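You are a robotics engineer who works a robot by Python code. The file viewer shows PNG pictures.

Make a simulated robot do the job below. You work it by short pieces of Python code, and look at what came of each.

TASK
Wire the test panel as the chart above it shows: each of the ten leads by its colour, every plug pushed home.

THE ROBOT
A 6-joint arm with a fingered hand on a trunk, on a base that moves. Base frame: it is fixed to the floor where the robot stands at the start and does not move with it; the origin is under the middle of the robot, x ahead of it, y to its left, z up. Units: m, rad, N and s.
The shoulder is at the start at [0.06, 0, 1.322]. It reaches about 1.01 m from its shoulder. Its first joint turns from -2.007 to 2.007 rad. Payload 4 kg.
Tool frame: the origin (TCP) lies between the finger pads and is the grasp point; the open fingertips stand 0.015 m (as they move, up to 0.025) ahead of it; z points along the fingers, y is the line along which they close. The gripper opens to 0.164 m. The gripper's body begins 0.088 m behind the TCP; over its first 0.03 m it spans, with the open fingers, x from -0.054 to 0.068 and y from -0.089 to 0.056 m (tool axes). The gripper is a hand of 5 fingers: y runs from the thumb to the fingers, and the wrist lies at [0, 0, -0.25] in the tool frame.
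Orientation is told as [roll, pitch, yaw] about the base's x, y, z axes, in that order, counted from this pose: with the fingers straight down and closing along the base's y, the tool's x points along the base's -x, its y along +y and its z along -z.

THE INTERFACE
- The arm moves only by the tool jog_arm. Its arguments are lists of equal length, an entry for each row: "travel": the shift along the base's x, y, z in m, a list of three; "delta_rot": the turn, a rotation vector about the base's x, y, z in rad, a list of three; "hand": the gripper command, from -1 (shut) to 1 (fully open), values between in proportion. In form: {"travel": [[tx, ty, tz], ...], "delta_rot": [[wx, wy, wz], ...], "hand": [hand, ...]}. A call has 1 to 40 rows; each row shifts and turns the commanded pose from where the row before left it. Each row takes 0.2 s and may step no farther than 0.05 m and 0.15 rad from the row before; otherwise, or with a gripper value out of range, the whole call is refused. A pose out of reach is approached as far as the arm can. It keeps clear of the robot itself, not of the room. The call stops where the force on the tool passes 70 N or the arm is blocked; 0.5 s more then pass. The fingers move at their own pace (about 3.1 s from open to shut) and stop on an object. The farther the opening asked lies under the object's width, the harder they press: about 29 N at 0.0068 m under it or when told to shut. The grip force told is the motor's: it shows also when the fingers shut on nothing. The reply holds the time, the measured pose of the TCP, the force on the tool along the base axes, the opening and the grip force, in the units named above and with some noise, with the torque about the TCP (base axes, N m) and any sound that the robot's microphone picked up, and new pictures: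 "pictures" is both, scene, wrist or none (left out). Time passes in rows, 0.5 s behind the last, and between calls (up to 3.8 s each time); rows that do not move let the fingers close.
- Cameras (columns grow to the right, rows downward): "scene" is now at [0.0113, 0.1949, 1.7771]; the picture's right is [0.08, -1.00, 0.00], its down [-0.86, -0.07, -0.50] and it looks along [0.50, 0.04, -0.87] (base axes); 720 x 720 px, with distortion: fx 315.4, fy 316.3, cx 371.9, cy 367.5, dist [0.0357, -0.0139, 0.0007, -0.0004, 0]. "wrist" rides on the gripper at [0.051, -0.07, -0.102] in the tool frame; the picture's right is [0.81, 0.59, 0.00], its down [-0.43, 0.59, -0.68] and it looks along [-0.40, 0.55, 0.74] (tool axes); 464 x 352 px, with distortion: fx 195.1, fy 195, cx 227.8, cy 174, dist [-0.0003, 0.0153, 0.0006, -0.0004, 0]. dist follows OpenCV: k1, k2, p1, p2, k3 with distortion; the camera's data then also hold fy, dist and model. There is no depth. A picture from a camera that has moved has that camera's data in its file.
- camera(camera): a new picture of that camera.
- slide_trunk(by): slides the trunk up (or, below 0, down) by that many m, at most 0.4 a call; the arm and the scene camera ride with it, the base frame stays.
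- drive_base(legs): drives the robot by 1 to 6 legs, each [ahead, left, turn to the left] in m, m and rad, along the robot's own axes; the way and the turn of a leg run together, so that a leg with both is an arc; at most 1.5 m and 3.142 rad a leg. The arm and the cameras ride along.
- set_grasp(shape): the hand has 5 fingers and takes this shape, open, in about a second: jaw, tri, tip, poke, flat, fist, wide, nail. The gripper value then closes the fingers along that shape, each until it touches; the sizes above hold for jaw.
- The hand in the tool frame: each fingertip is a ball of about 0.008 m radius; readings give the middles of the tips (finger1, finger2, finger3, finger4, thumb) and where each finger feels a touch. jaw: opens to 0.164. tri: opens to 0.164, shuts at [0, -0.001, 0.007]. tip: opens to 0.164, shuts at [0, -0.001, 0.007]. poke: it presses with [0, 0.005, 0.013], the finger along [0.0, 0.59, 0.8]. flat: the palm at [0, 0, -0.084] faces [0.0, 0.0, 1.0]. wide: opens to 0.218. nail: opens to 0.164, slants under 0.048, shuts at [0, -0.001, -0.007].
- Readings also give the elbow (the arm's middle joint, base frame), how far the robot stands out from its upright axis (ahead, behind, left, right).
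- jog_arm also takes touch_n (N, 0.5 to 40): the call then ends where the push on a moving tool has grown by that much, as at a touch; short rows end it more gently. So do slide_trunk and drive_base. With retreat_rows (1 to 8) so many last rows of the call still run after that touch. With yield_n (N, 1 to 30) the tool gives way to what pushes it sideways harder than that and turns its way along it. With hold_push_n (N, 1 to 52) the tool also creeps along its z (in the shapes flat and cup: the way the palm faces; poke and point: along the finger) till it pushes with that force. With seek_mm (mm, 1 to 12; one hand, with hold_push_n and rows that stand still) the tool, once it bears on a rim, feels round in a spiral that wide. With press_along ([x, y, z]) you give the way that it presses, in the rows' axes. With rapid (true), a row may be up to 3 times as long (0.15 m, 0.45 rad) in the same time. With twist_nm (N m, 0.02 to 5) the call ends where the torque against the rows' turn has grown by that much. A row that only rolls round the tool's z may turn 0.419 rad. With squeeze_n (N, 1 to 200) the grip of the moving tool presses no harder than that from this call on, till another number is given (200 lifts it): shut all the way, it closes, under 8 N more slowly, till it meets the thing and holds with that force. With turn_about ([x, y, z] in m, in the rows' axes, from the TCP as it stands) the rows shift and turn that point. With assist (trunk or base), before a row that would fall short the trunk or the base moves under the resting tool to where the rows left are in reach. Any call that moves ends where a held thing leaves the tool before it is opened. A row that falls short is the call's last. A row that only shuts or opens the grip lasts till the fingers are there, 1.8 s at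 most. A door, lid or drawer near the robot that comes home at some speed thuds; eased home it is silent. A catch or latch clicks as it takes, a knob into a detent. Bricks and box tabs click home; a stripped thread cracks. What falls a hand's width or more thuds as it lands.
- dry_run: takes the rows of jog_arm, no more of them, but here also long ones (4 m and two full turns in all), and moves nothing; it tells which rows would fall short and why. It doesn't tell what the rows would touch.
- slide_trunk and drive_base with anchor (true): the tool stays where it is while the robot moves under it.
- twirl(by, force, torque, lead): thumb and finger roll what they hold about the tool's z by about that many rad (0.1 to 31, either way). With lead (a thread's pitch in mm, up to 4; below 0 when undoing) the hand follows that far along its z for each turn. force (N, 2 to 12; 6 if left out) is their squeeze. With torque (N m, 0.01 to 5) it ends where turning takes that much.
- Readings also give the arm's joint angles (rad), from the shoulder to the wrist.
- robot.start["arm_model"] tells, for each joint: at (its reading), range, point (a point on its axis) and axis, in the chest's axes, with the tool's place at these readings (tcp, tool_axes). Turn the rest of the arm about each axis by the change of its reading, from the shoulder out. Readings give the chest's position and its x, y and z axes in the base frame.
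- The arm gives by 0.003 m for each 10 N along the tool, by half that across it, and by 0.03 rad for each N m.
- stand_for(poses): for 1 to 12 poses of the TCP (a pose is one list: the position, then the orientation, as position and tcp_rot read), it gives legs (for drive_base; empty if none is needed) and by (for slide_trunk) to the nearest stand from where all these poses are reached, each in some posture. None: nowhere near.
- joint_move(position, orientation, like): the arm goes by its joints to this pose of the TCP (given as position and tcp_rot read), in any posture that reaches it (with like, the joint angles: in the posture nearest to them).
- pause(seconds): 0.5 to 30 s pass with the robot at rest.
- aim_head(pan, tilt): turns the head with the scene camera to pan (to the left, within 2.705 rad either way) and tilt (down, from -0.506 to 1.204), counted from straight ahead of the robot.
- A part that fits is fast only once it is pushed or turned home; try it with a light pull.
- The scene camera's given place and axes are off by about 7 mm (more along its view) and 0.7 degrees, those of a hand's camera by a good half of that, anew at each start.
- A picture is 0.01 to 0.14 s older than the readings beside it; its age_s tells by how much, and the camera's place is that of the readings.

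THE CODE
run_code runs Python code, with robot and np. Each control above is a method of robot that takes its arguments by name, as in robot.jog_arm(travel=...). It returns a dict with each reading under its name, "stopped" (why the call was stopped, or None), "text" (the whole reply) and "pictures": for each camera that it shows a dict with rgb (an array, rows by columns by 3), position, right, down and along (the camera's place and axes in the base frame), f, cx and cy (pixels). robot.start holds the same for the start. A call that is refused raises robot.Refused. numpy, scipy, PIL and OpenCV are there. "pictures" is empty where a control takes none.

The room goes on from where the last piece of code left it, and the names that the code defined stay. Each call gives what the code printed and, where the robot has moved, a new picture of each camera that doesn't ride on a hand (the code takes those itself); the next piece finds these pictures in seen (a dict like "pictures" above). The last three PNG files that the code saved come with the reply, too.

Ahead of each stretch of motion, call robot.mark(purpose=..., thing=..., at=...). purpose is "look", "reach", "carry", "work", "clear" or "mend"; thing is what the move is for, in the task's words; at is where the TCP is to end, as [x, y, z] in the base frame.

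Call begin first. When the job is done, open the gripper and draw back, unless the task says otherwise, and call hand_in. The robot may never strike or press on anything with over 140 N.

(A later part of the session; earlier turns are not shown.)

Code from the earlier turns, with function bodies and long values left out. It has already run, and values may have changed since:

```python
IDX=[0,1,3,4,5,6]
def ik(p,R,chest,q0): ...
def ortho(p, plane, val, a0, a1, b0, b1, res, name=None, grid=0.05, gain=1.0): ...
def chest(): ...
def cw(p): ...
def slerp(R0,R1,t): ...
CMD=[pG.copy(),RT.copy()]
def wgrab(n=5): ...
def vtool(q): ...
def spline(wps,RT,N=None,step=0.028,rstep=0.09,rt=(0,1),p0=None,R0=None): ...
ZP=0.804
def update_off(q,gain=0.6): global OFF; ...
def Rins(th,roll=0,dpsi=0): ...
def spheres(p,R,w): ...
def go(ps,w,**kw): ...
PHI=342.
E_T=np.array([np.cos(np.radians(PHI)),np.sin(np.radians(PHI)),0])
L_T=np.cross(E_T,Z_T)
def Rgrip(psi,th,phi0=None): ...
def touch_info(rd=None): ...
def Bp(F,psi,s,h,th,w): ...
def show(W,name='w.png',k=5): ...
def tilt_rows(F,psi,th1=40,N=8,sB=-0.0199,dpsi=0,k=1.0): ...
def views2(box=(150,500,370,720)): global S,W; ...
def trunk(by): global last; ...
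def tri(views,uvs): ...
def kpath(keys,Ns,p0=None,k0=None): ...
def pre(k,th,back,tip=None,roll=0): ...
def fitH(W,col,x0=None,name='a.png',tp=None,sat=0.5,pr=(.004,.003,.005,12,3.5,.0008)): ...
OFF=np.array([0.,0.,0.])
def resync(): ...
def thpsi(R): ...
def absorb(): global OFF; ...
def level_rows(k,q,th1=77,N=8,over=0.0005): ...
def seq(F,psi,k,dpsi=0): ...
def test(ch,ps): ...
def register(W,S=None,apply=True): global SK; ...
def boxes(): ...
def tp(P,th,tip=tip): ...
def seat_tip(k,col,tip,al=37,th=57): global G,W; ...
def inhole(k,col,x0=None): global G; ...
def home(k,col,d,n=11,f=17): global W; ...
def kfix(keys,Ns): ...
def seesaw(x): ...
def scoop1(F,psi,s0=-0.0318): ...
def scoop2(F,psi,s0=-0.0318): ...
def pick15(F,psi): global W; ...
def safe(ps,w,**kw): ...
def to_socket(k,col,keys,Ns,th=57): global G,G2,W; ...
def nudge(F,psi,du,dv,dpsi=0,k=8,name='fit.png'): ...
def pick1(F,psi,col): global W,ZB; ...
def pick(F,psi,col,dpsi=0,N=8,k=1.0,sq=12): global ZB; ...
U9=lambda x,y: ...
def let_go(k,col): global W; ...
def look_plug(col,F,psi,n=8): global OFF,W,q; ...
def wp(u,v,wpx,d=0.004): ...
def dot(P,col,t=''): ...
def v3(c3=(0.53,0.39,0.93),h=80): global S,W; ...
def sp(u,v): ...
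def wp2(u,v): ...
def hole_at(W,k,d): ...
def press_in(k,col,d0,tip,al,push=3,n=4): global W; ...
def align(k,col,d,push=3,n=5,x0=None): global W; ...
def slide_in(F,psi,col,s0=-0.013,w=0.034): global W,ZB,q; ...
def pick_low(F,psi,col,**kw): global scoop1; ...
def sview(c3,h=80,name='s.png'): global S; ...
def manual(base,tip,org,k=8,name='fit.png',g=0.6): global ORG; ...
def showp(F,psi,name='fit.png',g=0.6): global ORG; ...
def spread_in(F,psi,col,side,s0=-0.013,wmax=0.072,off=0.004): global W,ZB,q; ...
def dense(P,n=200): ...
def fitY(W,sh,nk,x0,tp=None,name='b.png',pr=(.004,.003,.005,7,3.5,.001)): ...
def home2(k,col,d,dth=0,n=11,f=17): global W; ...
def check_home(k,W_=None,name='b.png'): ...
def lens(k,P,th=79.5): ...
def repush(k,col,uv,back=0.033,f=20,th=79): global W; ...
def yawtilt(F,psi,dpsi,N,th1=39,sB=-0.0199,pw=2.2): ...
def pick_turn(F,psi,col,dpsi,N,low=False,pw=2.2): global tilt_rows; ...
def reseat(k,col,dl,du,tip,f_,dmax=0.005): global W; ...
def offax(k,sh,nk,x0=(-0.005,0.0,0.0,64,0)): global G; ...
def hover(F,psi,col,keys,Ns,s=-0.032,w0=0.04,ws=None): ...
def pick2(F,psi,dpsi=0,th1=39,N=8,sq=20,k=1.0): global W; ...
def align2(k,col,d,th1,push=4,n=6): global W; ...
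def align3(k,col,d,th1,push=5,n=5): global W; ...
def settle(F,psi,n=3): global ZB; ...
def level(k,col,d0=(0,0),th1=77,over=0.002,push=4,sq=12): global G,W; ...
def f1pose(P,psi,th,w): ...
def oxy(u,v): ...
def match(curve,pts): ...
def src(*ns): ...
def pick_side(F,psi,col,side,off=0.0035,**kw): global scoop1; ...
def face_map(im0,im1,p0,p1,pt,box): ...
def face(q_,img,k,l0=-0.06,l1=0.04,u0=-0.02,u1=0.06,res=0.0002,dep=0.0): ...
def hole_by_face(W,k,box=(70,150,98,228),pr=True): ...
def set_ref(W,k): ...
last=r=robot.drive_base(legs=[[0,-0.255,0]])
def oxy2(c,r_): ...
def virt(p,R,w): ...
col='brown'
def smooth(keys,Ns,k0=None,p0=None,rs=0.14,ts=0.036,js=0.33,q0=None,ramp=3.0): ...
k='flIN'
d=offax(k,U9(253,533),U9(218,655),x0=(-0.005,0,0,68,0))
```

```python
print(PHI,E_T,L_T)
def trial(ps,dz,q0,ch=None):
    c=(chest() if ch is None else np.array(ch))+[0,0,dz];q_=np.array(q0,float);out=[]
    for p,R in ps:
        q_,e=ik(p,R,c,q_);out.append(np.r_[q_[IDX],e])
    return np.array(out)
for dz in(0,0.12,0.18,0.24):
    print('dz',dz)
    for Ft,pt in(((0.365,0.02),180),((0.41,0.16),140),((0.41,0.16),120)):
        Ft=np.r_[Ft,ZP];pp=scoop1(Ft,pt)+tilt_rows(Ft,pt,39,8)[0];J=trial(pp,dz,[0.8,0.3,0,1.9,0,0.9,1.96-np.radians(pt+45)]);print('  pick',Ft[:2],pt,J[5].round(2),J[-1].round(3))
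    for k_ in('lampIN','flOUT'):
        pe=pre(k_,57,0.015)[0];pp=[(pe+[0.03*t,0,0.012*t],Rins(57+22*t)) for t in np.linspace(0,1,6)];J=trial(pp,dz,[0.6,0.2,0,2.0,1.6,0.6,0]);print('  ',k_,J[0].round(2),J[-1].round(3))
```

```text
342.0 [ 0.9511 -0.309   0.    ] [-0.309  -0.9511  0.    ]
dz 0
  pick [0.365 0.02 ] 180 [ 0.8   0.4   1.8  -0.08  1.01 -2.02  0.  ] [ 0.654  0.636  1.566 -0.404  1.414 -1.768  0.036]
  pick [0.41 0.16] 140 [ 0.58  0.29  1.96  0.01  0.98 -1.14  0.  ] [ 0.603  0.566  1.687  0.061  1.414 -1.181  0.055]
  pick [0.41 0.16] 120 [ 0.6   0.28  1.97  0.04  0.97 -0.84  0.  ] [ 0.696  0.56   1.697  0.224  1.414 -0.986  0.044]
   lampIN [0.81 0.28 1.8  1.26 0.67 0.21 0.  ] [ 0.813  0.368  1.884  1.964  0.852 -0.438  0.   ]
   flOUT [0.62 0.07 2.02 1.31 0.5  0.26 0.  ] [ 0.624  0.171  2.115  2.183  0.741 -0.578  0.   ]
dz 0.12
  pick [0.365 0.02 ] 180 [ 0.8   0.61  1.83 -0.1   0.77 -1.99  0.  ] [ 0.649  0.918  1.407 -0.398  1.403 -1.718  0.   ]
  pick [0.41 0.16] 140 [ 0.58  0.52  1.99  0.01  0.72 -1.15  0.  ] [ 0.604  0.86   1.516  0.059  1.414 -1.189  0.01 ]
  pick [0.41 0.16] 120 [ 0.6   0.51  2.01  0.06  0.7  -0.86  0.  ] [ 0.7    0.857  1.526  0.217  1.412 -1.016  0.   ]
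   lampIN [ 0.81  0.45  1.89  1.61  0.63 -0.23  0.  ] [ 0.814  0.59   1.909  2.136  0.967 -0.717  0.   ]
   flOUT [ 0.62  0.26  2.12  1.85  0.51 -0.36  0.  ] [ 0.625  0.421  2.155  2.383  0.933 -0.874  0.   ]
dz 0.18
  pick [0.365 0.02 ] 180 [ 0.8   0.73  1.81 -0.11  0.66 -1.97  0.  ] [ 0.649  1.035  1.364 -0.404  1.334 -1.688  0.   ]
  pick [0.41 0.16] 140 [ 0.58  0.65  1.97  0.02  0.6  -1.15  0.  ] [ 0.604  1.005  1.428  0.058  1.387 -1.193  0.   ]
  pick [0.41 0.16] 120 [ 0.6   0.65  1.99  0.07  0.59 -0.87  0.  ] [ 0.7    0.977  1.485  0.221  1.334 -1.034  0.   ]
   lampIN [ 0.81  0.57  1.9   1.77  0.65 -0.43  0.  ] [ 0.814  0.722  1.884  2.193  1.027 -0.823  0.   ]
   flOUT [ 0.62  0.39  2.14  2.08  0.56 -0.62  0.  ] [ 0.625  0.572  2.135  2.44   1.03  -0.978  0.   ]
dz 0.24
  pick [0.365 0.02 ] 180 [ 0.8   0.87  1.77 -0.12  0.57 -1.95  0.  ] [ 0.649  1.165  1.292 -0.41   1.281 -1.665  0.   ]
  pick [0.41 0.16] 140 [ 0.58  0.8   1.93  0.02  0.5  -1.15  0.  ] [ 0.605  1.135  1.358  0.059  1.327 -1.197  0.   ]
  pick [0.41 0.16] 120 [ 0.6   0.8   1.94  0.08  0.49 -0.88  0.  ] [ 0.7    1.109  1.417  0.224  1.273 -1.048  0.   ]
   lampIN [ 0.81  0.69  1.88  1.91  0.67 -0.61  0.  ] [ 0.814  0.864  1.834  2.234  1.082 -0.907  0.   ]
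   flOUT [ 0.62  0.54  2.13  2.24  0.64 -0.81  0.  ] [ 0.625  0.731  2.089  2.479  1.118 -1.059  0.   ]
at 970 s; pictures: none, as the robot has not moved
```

```python
ps=smooth([(0.575,0.183,1.04,2,70),(0.49,0.14,1.025,25,36)],[3,8])
if safe(ps,0.04):
    robot.mark(purpose='clear',thing='brown plug',at=ps[-1][0].tolist())
    r=go(ps,0.04);print(r['position'],r['contact_force'],r['stopped'],r['joint angles']);touch_info()
    robot.mark(purpose='reach',thing='blue lead',at=ps[-1][0].tolist())
    last=r=robot.slide_trunk(by=0.2,anchor=True);print(r['chest position'],r['position'],r['stopped'],r['joint angles']);resync();print(CMD[0],thpsi(CMD[1]))
    v3((0.53,0.13,0.88),h=70)
```

```text
clearance mm {} of 9
rows 9 max joint step 0.31 ik err 0.0000 q end [0.78 0.05 1.84 0.66 1.11 0.41] j5 min 0.63 j6 -0.48 0.41
   cmd-meas mm [ 2.1 -0.2 -2. ] rot mrad [-13.  13.   2.]
[0.4879, 0.1402, 1.027] [-0.1, 0.7, -0.3] None [0.803, 0.047, 0.0, 1.841, 0.686, 1.124, 0.386]
T [-22.5 -16.6   5.4] [-21.9  16.5   5.4] r [27.3 27.2 27.9 27.4 27.5] g 0.1
[-0.023, 0.3993, 1.1623] [0.4886, 0.1402, 1.0254] None [0.799, 0.298, 0.0, 2.07, 0.932, 0.78, -0.035]
[0.4886 0.1403 1.0254] (np.float64(25.100240402290574), np.float64(36.305220720665794))
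at 976 s; pictures: scene, s.png, w.png
```

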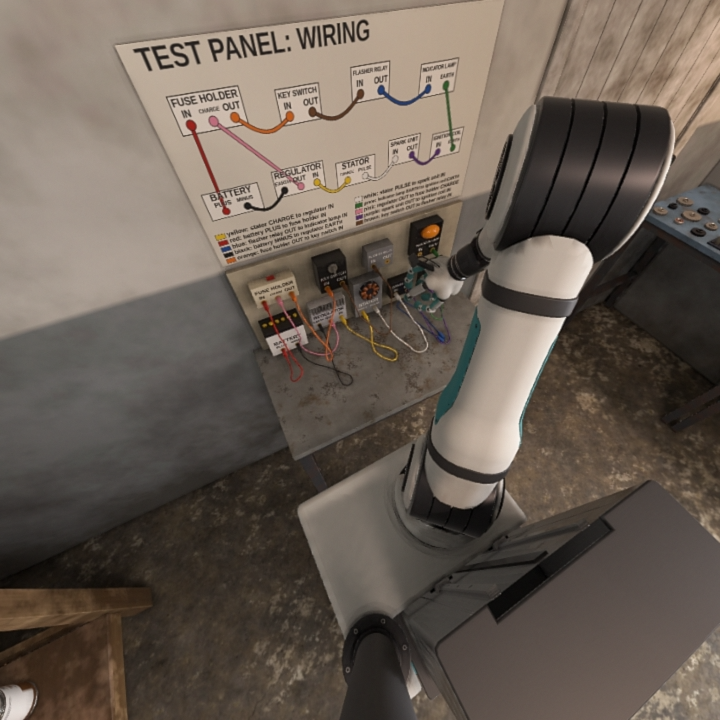

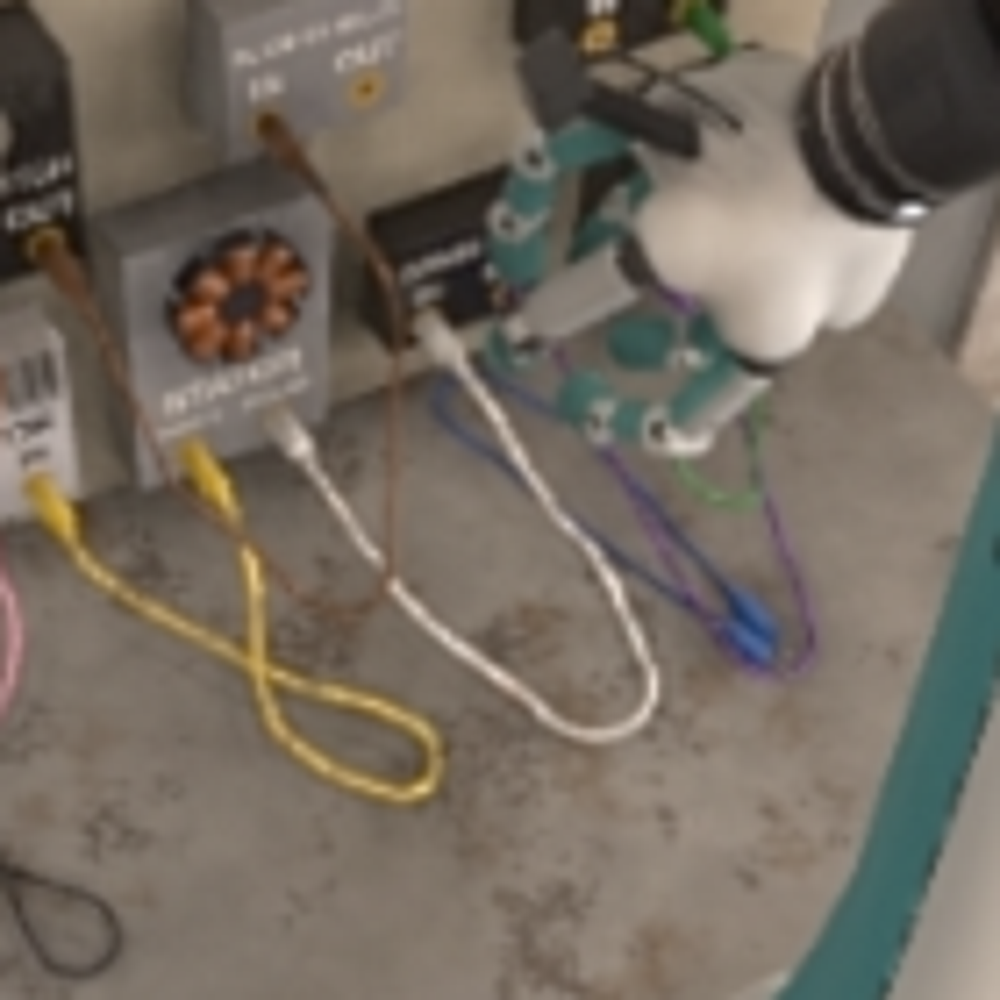

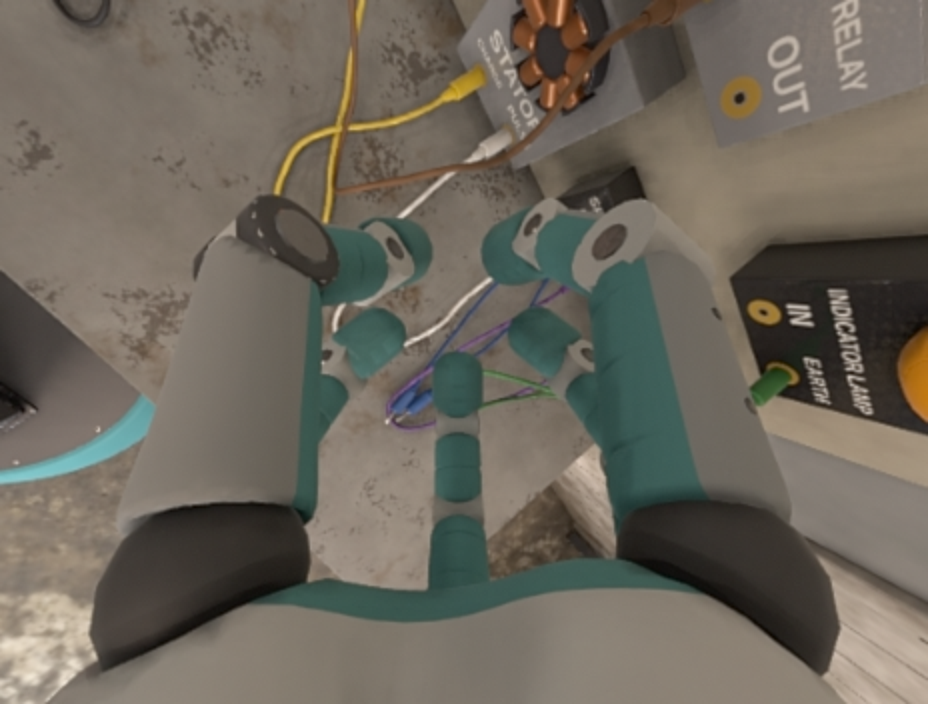

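```python
RV=lambda ps_,th: Rgrip(ps_,th,phi0=126.)
VT=np.array([0.0073*np.cos(np.radians(306)),0.0073*np.sin(np.radians(306)),0.0112])
def Vp(x,y,z,ps_=0,th=12): R=RV(ps_,th);return np.array([x,y,z])-R@VT-OFF,R
pv,Rv=Vp(0.491,0.030,0.8235);print(pv,thpsi(RV(0,0)))
p1=Vp(0.425,0.03,0.832)[0]
ps=smooth([(0.44,0.095,0.96,65,14),(0.412,0.045,0.885,125,2),(*p1,144,0),(*pv,144,0)],[7,7,4,5],ts=0.03)
n=len(ps);Rt_=Rv@RV(0,0).T;tt=np.clip((np.arange(n)+1-0.3*n)/(0.5*n),0,1);tt=tt*tt*(3-2*tt)
ps=[(p,slerp(np.eye(3),Rt_,t)@R) for (p,R),t in zip(ps,tt)];ws=list(np.linspace(0.036,0.003,12))+[0.003]*(n-12)
print(n,safe(ps,ws));print(np.array([x[0] for x in ps]).round(3)[-10:])
```

```text
[0.4958 0.03   0.836 ] (np.float64(144.0), np.float64(0.0))
clearance mm {} of 21
rows 21 max joint step 0.18 ik err 0.0000 q end [ 0.73  0.79  1.72  0.29  0.49 -1.61] j5 min 0.44 j6 -1.77 -0.01
21 True
[[0.417 0.063 0.916]
 [0.415 0.057 0.907]
 [0.413 0.051 0.897]
 [0.412 0.045 0.886]
 [0.412 0.039 0.872]
 [0.417 0.033 0.856]
 [0.439 0.029 0.841]
 [0.467 0.029 0.836]
 [0.486 0.03  0.836]
 [0.496 0.03  0.836]]
at 976 s; pictures: none, as the robot has not moved
```

```python
robot.mark(purpose='reach',thing='blue plug',at=pv.tolist())
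r=go(ps,ws,squeeze_n=10);print(r['position'],r['contact_force'],r['stopped']);touch_info();W=wgrab(8);q=cw(W);update_off(q,1.0);absorb()
P,R=vtool(q);TW=P+np.array(W['rd']['fingertips'])@R.T;print(TW.round(4),(TW[0]+TW[4])/2)
ortho(q,'z',ZP,-0.02,0.09,0.40,0.52,0.00014,'a.png',grid=0.01,gain=1.5);sview((0.5,0.03,0.85),h=45)
```

```text
cmd-meas mm [ 2.3  0.5 -2.7] rot mrad [-10.  -5.   1.]
[0.4935, 0.0295, 0.8387] [-0.8, 0.6, -0.1] None
T [-4.8 -5.5 10.8] [-6.5  5.3 10.4] r [ 5.5 10.8  7.3  8.4  9.4] g 10.0
vis-cmd [-2.4 -0.5  1.1] OFF [-2.4 -0.5  1.1]
[[0.4919 0.0338 0.8259]
 [0.4987 0.0398 0.8288]
 [0.5026 0.0312 0.828 ]
 [0.4976 0.0216 0.8272]
 [0.4878 0.024  0.8272]] [0.4898 0.0289 0.8265]
at 983 s; pictures: scene, a.png, s.png
```

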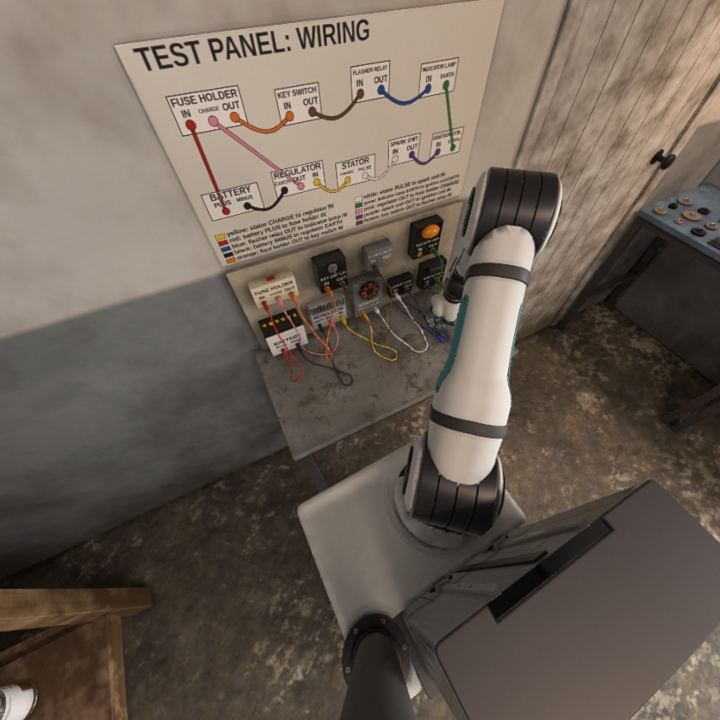

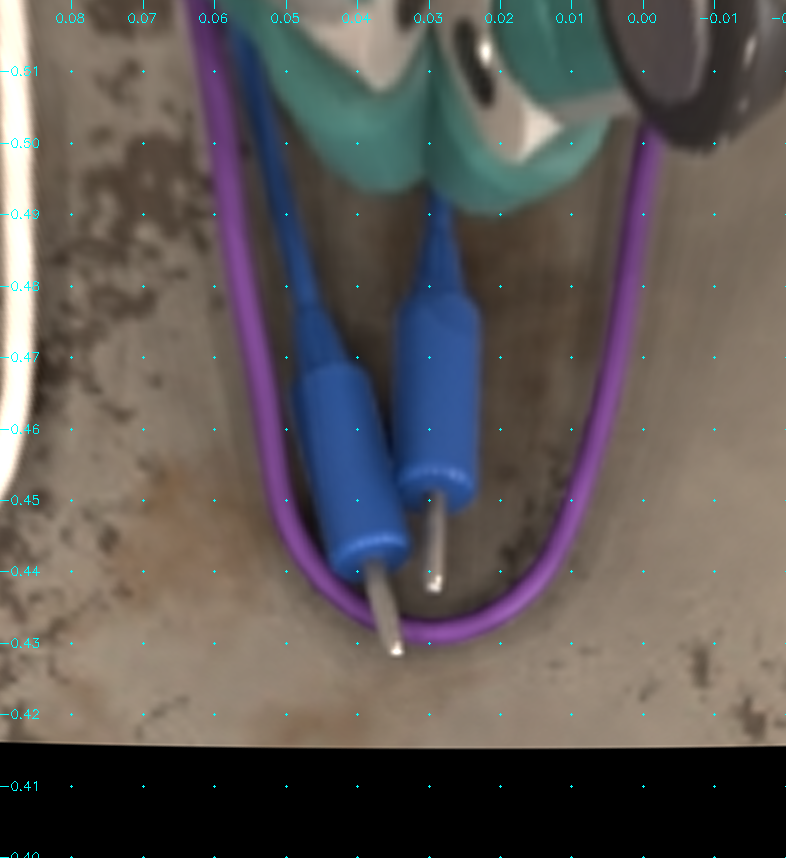

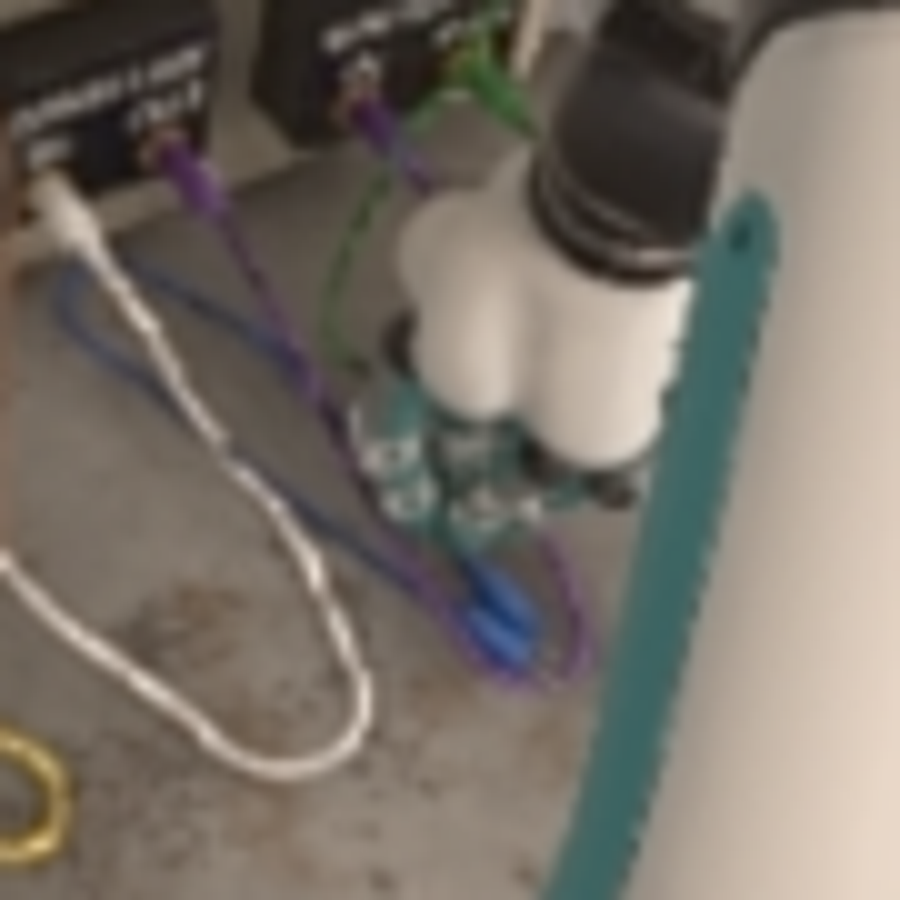

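```python
def vlook(name='a.png',x0=0.38,x1=0.50,y0=-0.02,y1=0.09):
    global W,q,TW
    W=wgrab(6);q=cw(W);P,R=vtool(q);TW=P+np.array(W['rd']['fingertips'])@R.T;print('V',((TW[0]+TW[4])/2).round(4),'cmd',CMD[0].round(4),'vis',P.round(4));ortho(q,'z',ZP,y0,y1,x0,x1,0.00015,name,grid=0.01,gain=1.5)
p0,R0=CMD[0].copy(),CMD[1].copy();d=np.array([-0.0003,-0.0005,-0.0145])
robot.mark(purpose='work',thing='blue plug',at=(p0+d+[-0.03,-0.006,0]).tolist())
r=go([(p0+d*t,R0) for t in(0.4,0.7,0.87,1,1)],0.003,touch_n=2.5);print(r['position'],r['contact_force'],r['stopped']);touch_info();vlook()
```

```text
cmd-meas mm [ 0.2 -2.  -0.2] rot mrad [-10.  -5.   1.]
[0.4929, 0.031, 0.8228] [-0.6, -1.0, -0.3] None
T [-5.2 -6.4 11.7] [-6.9  4.6 11.2] r [ 7.1 13.4  8.3  8.3  9.4] g 4.4
V [0.4894 0.0308 0.8116] cmd [0.4931 0.029  0.8226] vis [0.4936 0.0309 0.8219]
at 985 s; pictures: scene, a.png
```

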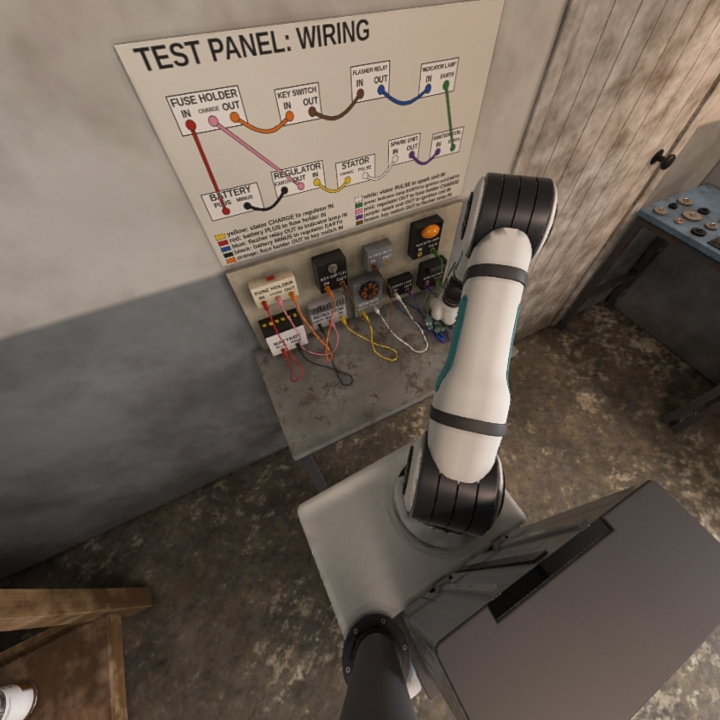

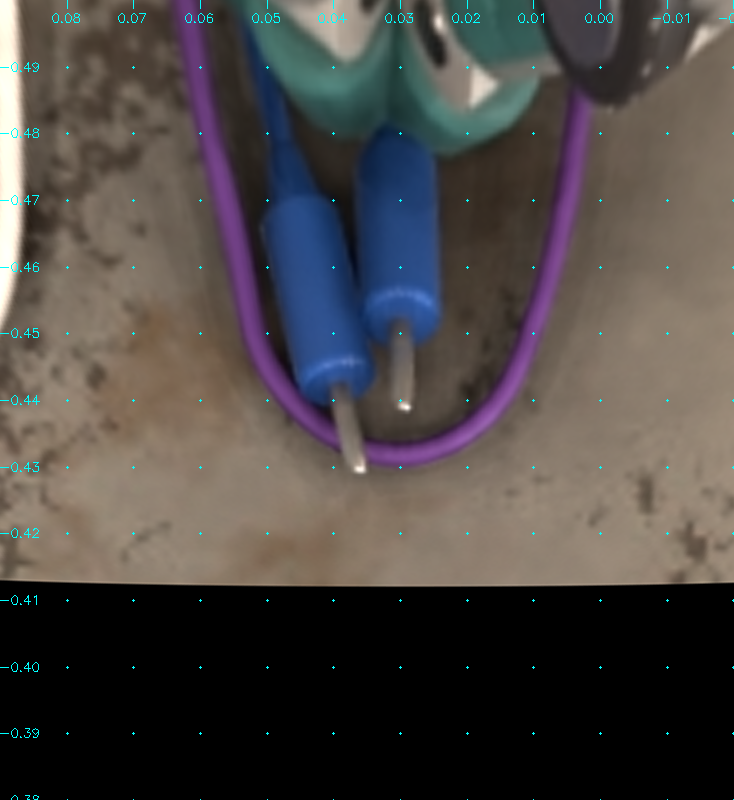

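```python
p0=CMD[0].copy();r=go([(p0+[-0.001,0,-0.001],R0)]*3,0.003,hold_push_n=2,press_along=[0,0,-1]);print(r['position'],r['contact_force'],r.get('mean force'),r['stopped']);touch_info();vlook()
```

```text
cmd-meas mm [0. 0. 0.] rot mrad [-10.  -5.   1.]
[0.4941, 0.0294, 0.8225] [0.7, -0.2, 2.1] [0.98, 0.15, 1.24] None
T [-5.2 -6.4 11.7] [-6.9  4.6 11.2] r [ 6.6 13.4  8.3  8.3  9.4] g 4.5
V [0.4892 0.0298 0.8101] cmd [0.4941 0.0294 0.8225] vis [0.4932 0.0304 0.8211]
at 986 s; pictures: scene, a.png
```

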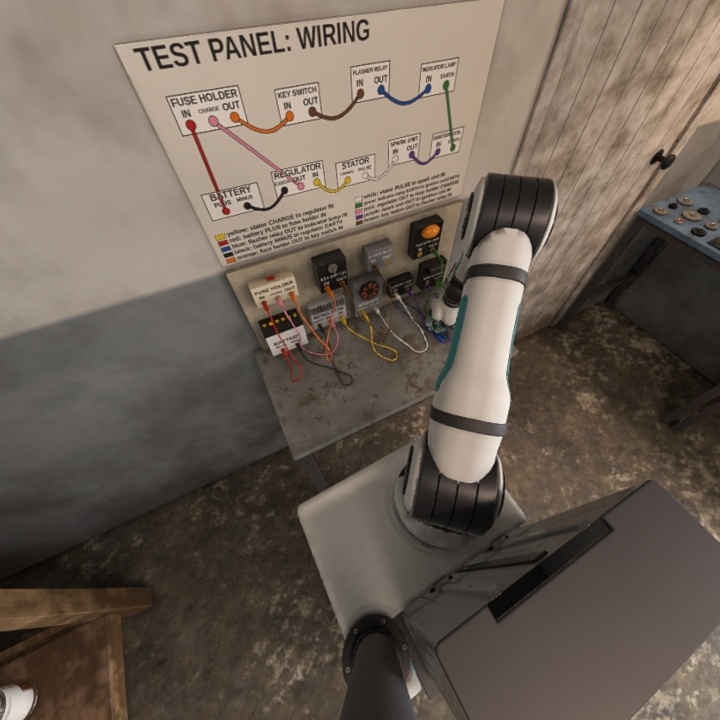

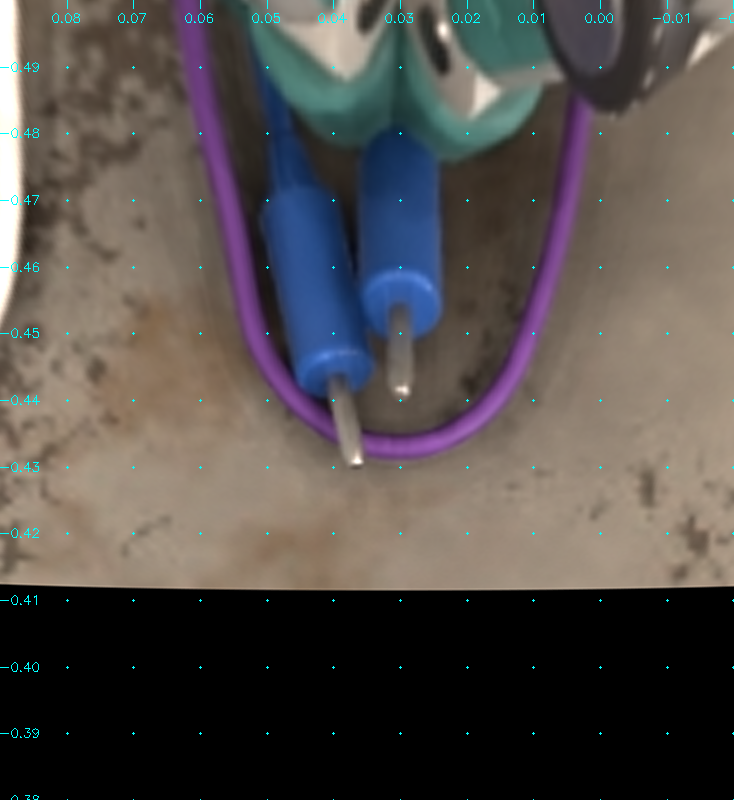

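```python
p0=CMD[0].copy();ps=spline([p0+[-0.012,-0.005,0],p0+[-0.032,-0.008,0]],R0,N=6)
r=go(ps,0.003,hold_push_n=2,press_along=[0,0,-1]);print(r['position'],r['contact_force'],r['stopped']);touch_info();vlook()
```

```text
cmd-meas mm [0. 0. 0.] rot mrad [-10.  -4.   1.]
[0.4606, 0.0222, 0.8216] [1.0, -0.4, 1.7] None
T [-6.3 -6.9 11. ] [-6.9  4.6 11.2] r [ 4.4 11.4  9.4  8.3  8.7] g 9.8
V [0.4567 0.022  0.8101] cmd [0.4606 0.0222 0.8216] vis [0.4598 0.0229 0.8206]
at 988 s; pictures: scene, a.png
```

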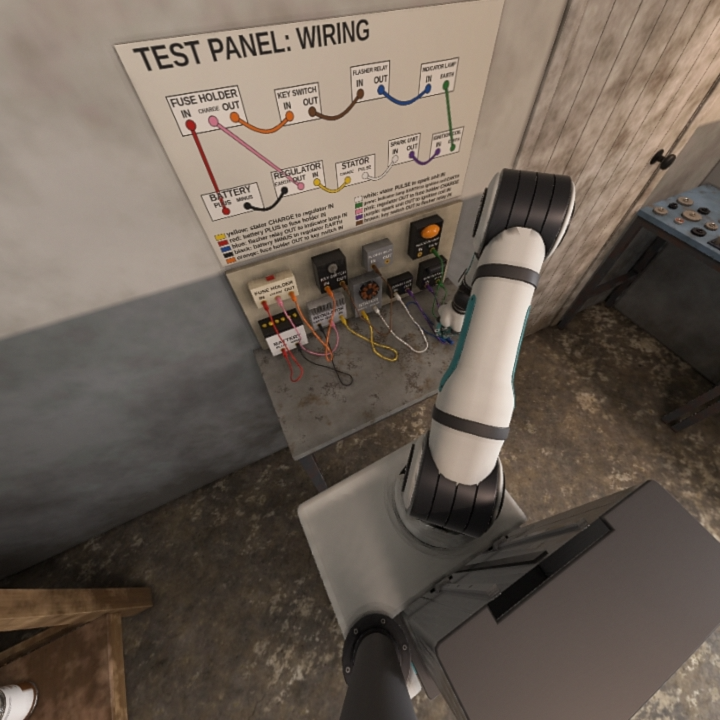

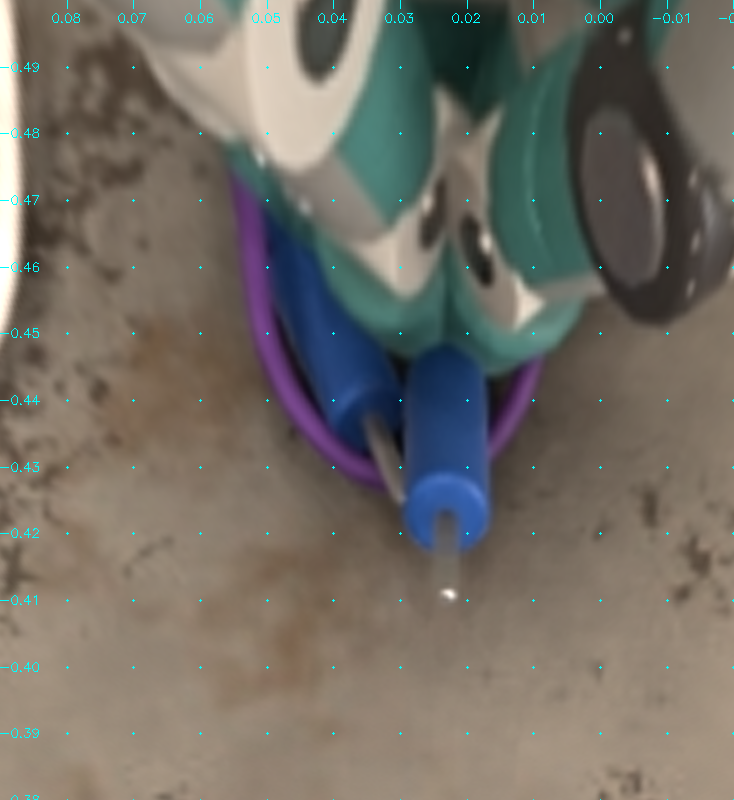

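```python
BLs=np.array([(0.4255+0.0053*i,0.0295+0.0025*i,0.804,0.002 if i<3 else (0.006 if i<8 else 0.004)) for i in range(10)]);print(BLs[[0,3,7,9]])
for Ft,pt in(((0.38,0.016),182),((0.365,0.014),183),((0.35,0.012),184),((0.365,0.0),192)):
    Ft=np.r_[Ft,ZP];a_,wa=scoop2(Ft,pt);b_,wb=tilt_rows(Ft,pt,39,8);pp=scoop1(Ft,pt)+a_+b_;ww=[0.032]*6+wa+[0.0205]*8
    dmin=[(np.linalg.norm(H[:,None,:3]-BLs[None,:,:3],axis=2)-H[:,None,3]-BLs[None,:,3]).min() for H in(spheres(p,R,w) for (p,R),w in zip(pp,ww))]
    H=spheres(*pp[-1],0.0205);low=H[H[:,2]-H[:,3]<0.803];print(Ft[:2],pt,round(min(dmin)*1e3,1),np.argmin(dmin),'low x to',low[:,0].max().round(3))
```

```text
[[0.4255 0.0295 0.804  0.002 ]
 [0.4414 0.037  0.804  0.006 ]
 [0.4626 0.047  0.804  0.006 ]
 [0.4732 0.052  0.804  0.004 ]]
[0.38  0.016] 182 0.1 17 low x to 0.427
[0.365 0.014] 183 6.7 17 low x to 0.413
[0.35  0.012] 184 14.4 17 low x to 0.398
[0.365 0.   ] 192 6.9 17 low x to 0.416
at 988 s; pictures: none, as the robot has not moved
```

```python
resync();p0=CMD[0].copy();print(p0)
D=[(-0.001,-0.002,0.003),(-0.005,-0.005,0.004),(-0.013,-0.007,0.004),(-0.024,-0.008,0.004),(-0.036,-0.009,0.004),(-0.048,-0.0095,0.0035),(-0.059,-0.010,0.003),(-0.066,-0.010,0.0025),(-0.069,-0.010,0.0025)]
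ps=[(p0+np.array(d),R0) for d in D];robot.mark(purpose='work',thing='blue plug',at=ps[-1][0].tolist())
r=go(ps,0.003,touch_n=4);print(r['position'],r['contact_force'],r['stopped']);touch_info();vlook(x0=0.32,x1=0.46,y0=-0.04,y1=0.07);sview((0.44,0.03,0.82),h=40)
```

```text
[0.4605 0.0223 0.8211]
   cmd-meas mm [-1.1 -0.5  1.8] rot mrad [0. 4. 2.]
[0.3926, 0.0128, 0.8218] [0.7, 0.7, 0.6] None
T [-5.3 -7.  10.7] [-6.9  4.6 11.2] r [ 3.6 11.4  8.8  8.3  8.7] g 9.6
V [0.3895 0.0118 0.811 ] cmd [0.3915 0.0123 0.8236] vis [0.3925 0.0133 0.8209]
at 993 s; pictures: scene, a.png, s.png
```

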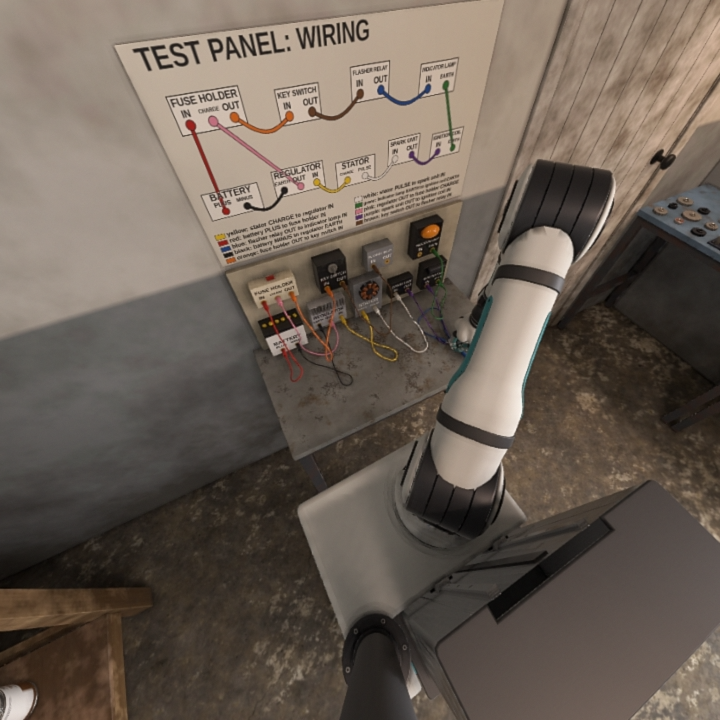

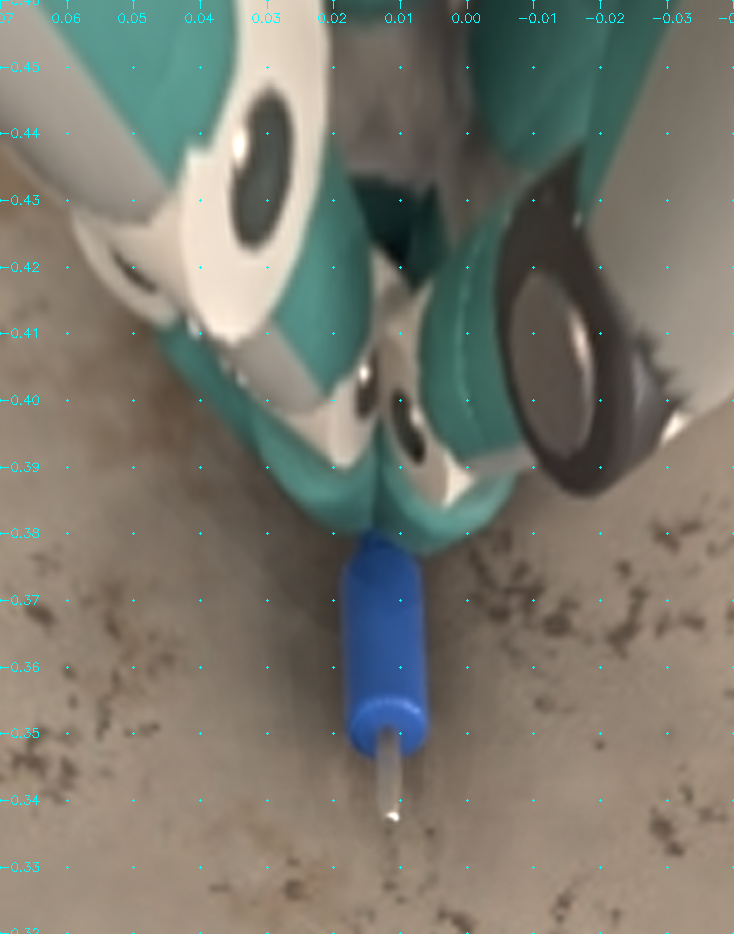

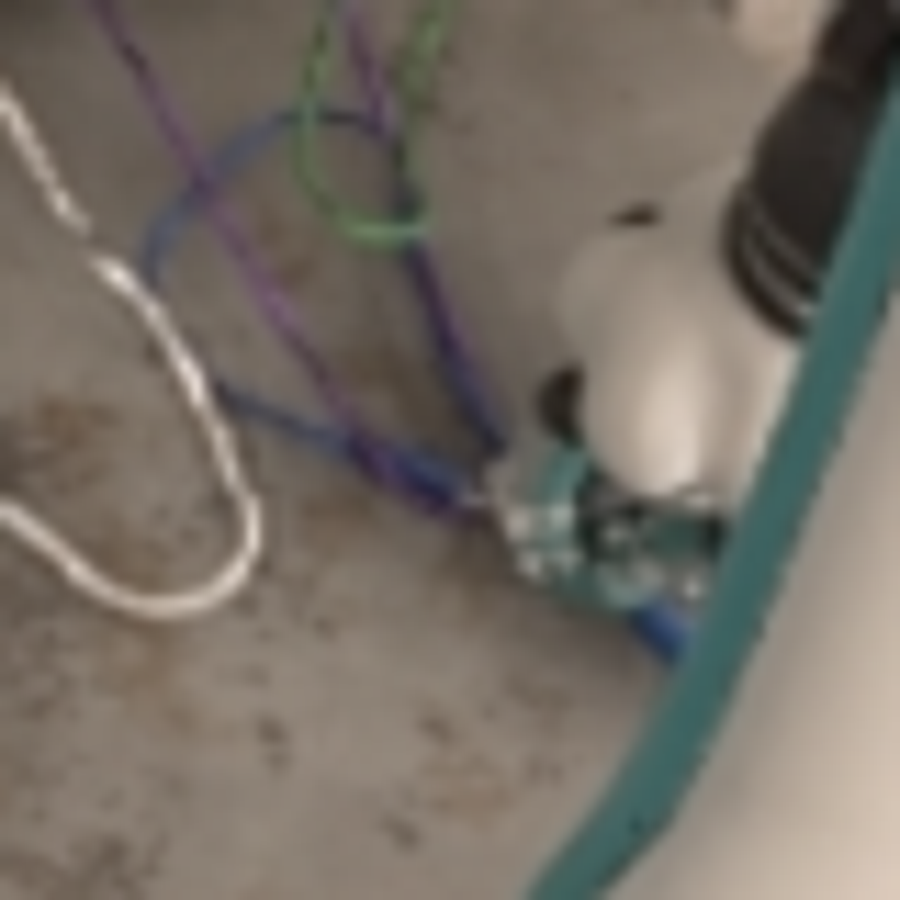

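```python
resync();F=np.array([0.350,0.012,ZP]);psi=181.;col='blue'
ph,Rh=Bp(F,psi,-0.032,0.022,5,0.032);p0=CMD[0].copy()
ps=[(p0+[0.0005,0,0.005],CMD[1].copy())]+spline([p0+[-0.004,0,0.018],ph],Rh,N=8,p0=p0+[0.0005,0,0.005],R0=CMD[1]);ws=[0.003,0.003,0.01,0.02,0.028]+[0.032]*4
if safe(ps,ws):
    robot.mark(purpose='reach',thing='blue plug',at=ph.tolist());r=go(ps,ws,squeeze_n=20);print(r['position'],r['stopped'],r['contact_force'],r['joint angles']);touch_info()
    F,psi=look_plug('blue',F,psi);show(W);sview((0.46,0.03,0.82),h=45)
```

```text
clearance mm {'table': (np.float64(12.3), 0)} of 9
rows 9 max joint step 0.08 ik err 0.0000 q end [ 0.83  0.72  1.84 -0.11  0.65 -2.02] j5 min 0.41 j6 -2.02 -1.88
   cmd-meas mm [-0.7 -1.   0.2] rot mrad [-4.  7.  2.]
[0.3642, 0.0132, 0.8386] None [0.2, -0.2, 0.9] [0.843, 0.717, 0.0, 1.829, -0.094, 0.651, -2.035]
T [-19.8 -13.3   6.8] [-19.   14.4   6.8] r [22.9 23.8 23.9 23.8 24.6] g 0.1
vis-cmd [ 1.1 -0.2 -0.3] OFF [ 1.1 -0.2 -0.3]
plug blue [0.3504 0.0107 0.804 ] 183.9 sd [0.0001 0.0001 0.3143] (0.06, np.float64(0.64))
at 996 s; pictures: scene, fit.png, w.png, s.png
```

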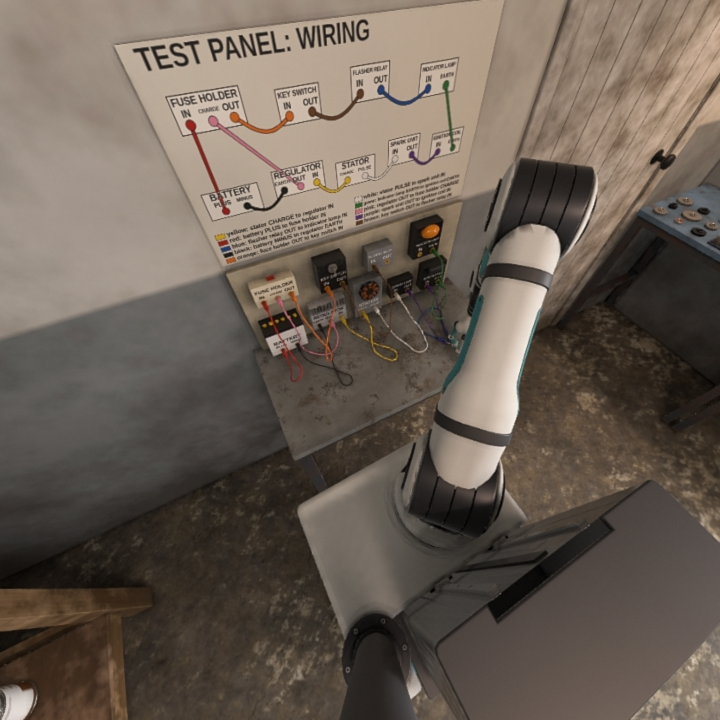

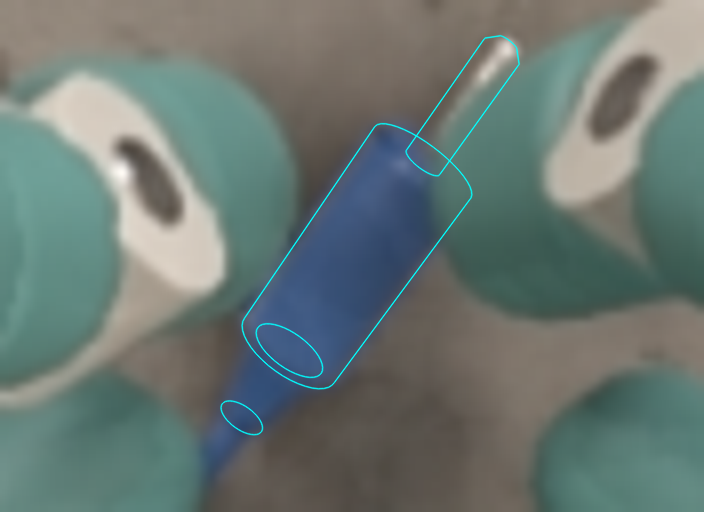

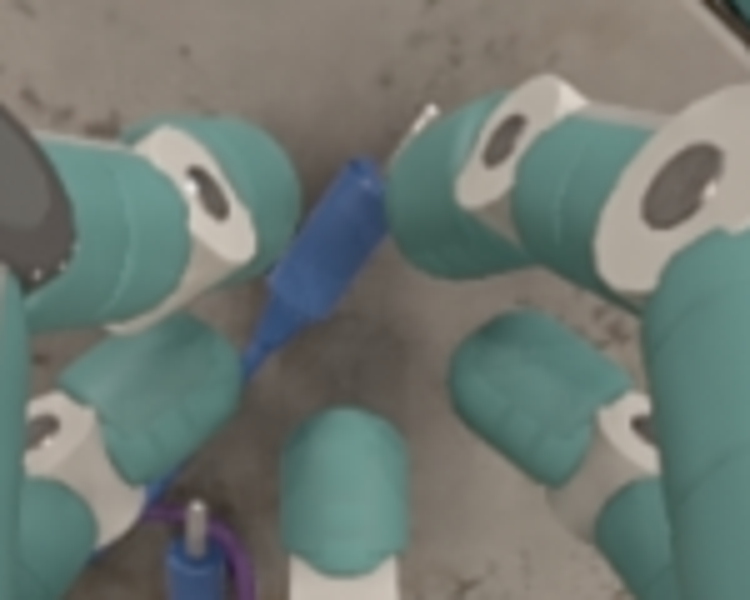

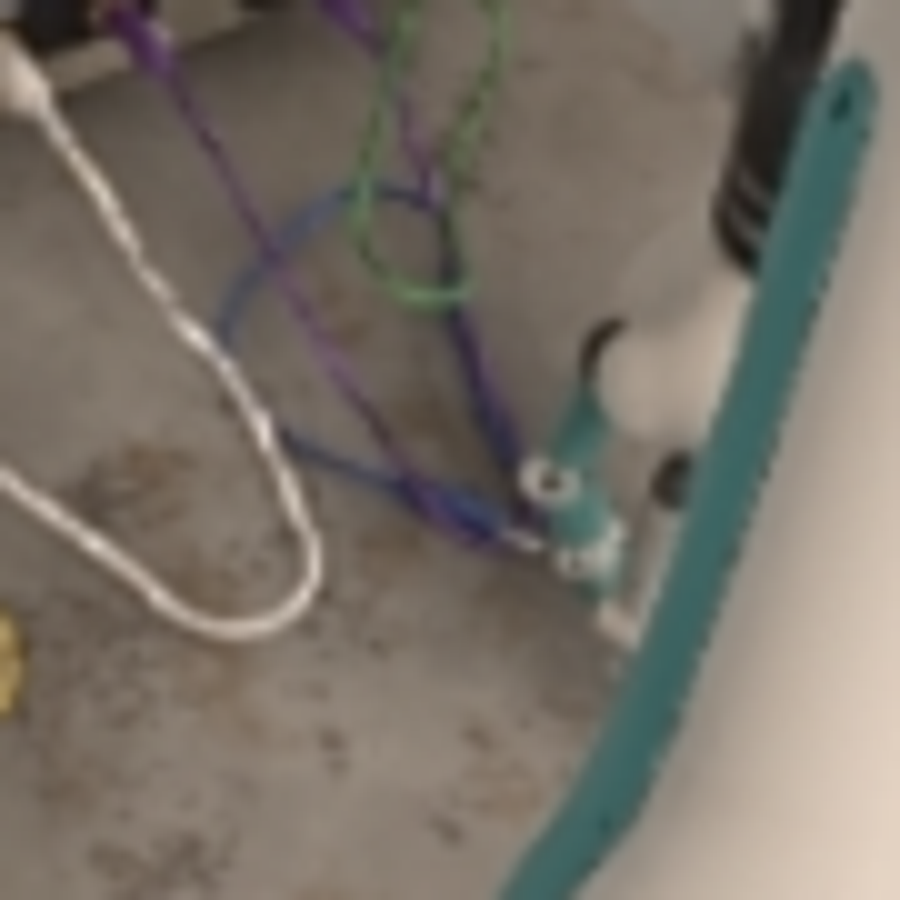

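```python
print(pick(F,psi,col,dpsi=0,N=8));sview((0.5,0.03,0.88),h=55)
```

```text
cmd-meas mm [ 0.3 -0.5 -3. ] rot mrad [-4.  2.  1.]
[0.3636, 0.0121, 0.8196] [0.8, -0.6, -0.4] 0.27
T [-19.8 -13.3   6.8] [-19.   14.4   6.8] r [23.6 23.8 23.9 23.8 24.6] g 0.1
   cmd-meas mm [ 0.5  0.7 -2. ] rot mrad [-4.  2.  1.]
[0.3634, 0.0109, 0.8177] [0.4, 0.4, -0.4] 0.23
T [-19.8 -13.3   6.8] [-19.   14.4   6.8] r [24.1 23.8 23.9 23.8 24.6] g 0.0 | o1 [-1.6 -1.9  9.3]
   cmd-meas mm [ 1.   2.4 -2.2] rot mrad [-1.  2.  2.]
[0.3629, 0.0092, 0.817] [-0.4, 1.1, 2.3] 3.58
T [-19.  -13.3   6.1] [-18.9  12.9   7.7] r [23.6 23.8 23.2 22.9 24.6] g 0.1 | o1 [-0.8 -1.2  8.6] | o3 [-1.6  3.9  9.9] | o4 [-1.2 -4.7  8.8]
   cmd-meas mm [ 1.3 -0.4 -1.2] rot mrad [-5.  4.  2.]
[0.3557, 0.0115, 0.8171] [0.6, 1.4, -0.9] 0.0293
T [-14.9 -11.5   4.8] [-14.1  11.    5.2] r [18.9 16.6 18.8 17.9 18.8] g 4.7 | o1 [-5.  -0.1  4.5] | o3 [1.5 6.  0.4] | o4 [ 2.2 -6.2 -0.4]
clearance mm {'table': (np.float64(-1.3), 7)} of 8
rows 8 max joint step 0.09 ik err 0.0000 q end [ 0.66  1.05  1.41 -0.46  1.26 -1.71] j5 min 0.71 j6 -1.94 -1.71
   cmd-meas mm [ 1.2  0.1 -2. ] rot mrad [-0. -0.  5.]
[0.3622, 0.0114, 0.8233] [0.5, -0.2, -0.7] 0.0286 None
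T [-11.8 -11.3   3.2] [-11.2  11.1   3. ] r [17.7 13.7 16.3 15.8 16.3] g 7.4 | o1 [-2.7 -0.1  7.7] | o3 [ 2.9  5.4 -0.3] | o4 [ 2.7 -6.7  0.1]
   cmd-meas mm [ 1.   0.2 -1.5] rot mrad [1. 1. 3.]
[0.3624, 0.0113, 0.8231] [-0.8, 0.1, 0.2] 0.0266
T [-10.5 -10.2   3.6] [-10.2  10.5   2.6] r [17.6 11.3 14.6 14.6 11.9] g 12.2 | o1 [-2.3  0.   8. ] | o2 [-2.1  5.3  3.7] | o3 [ 2.5  4.4 -1.9] | o4 [ 3.5 -3.8 -0.7] | o5 [-4.2 -4.3  1.9]
True
at 1003 s; pictures: scene, w.png, s.png
```

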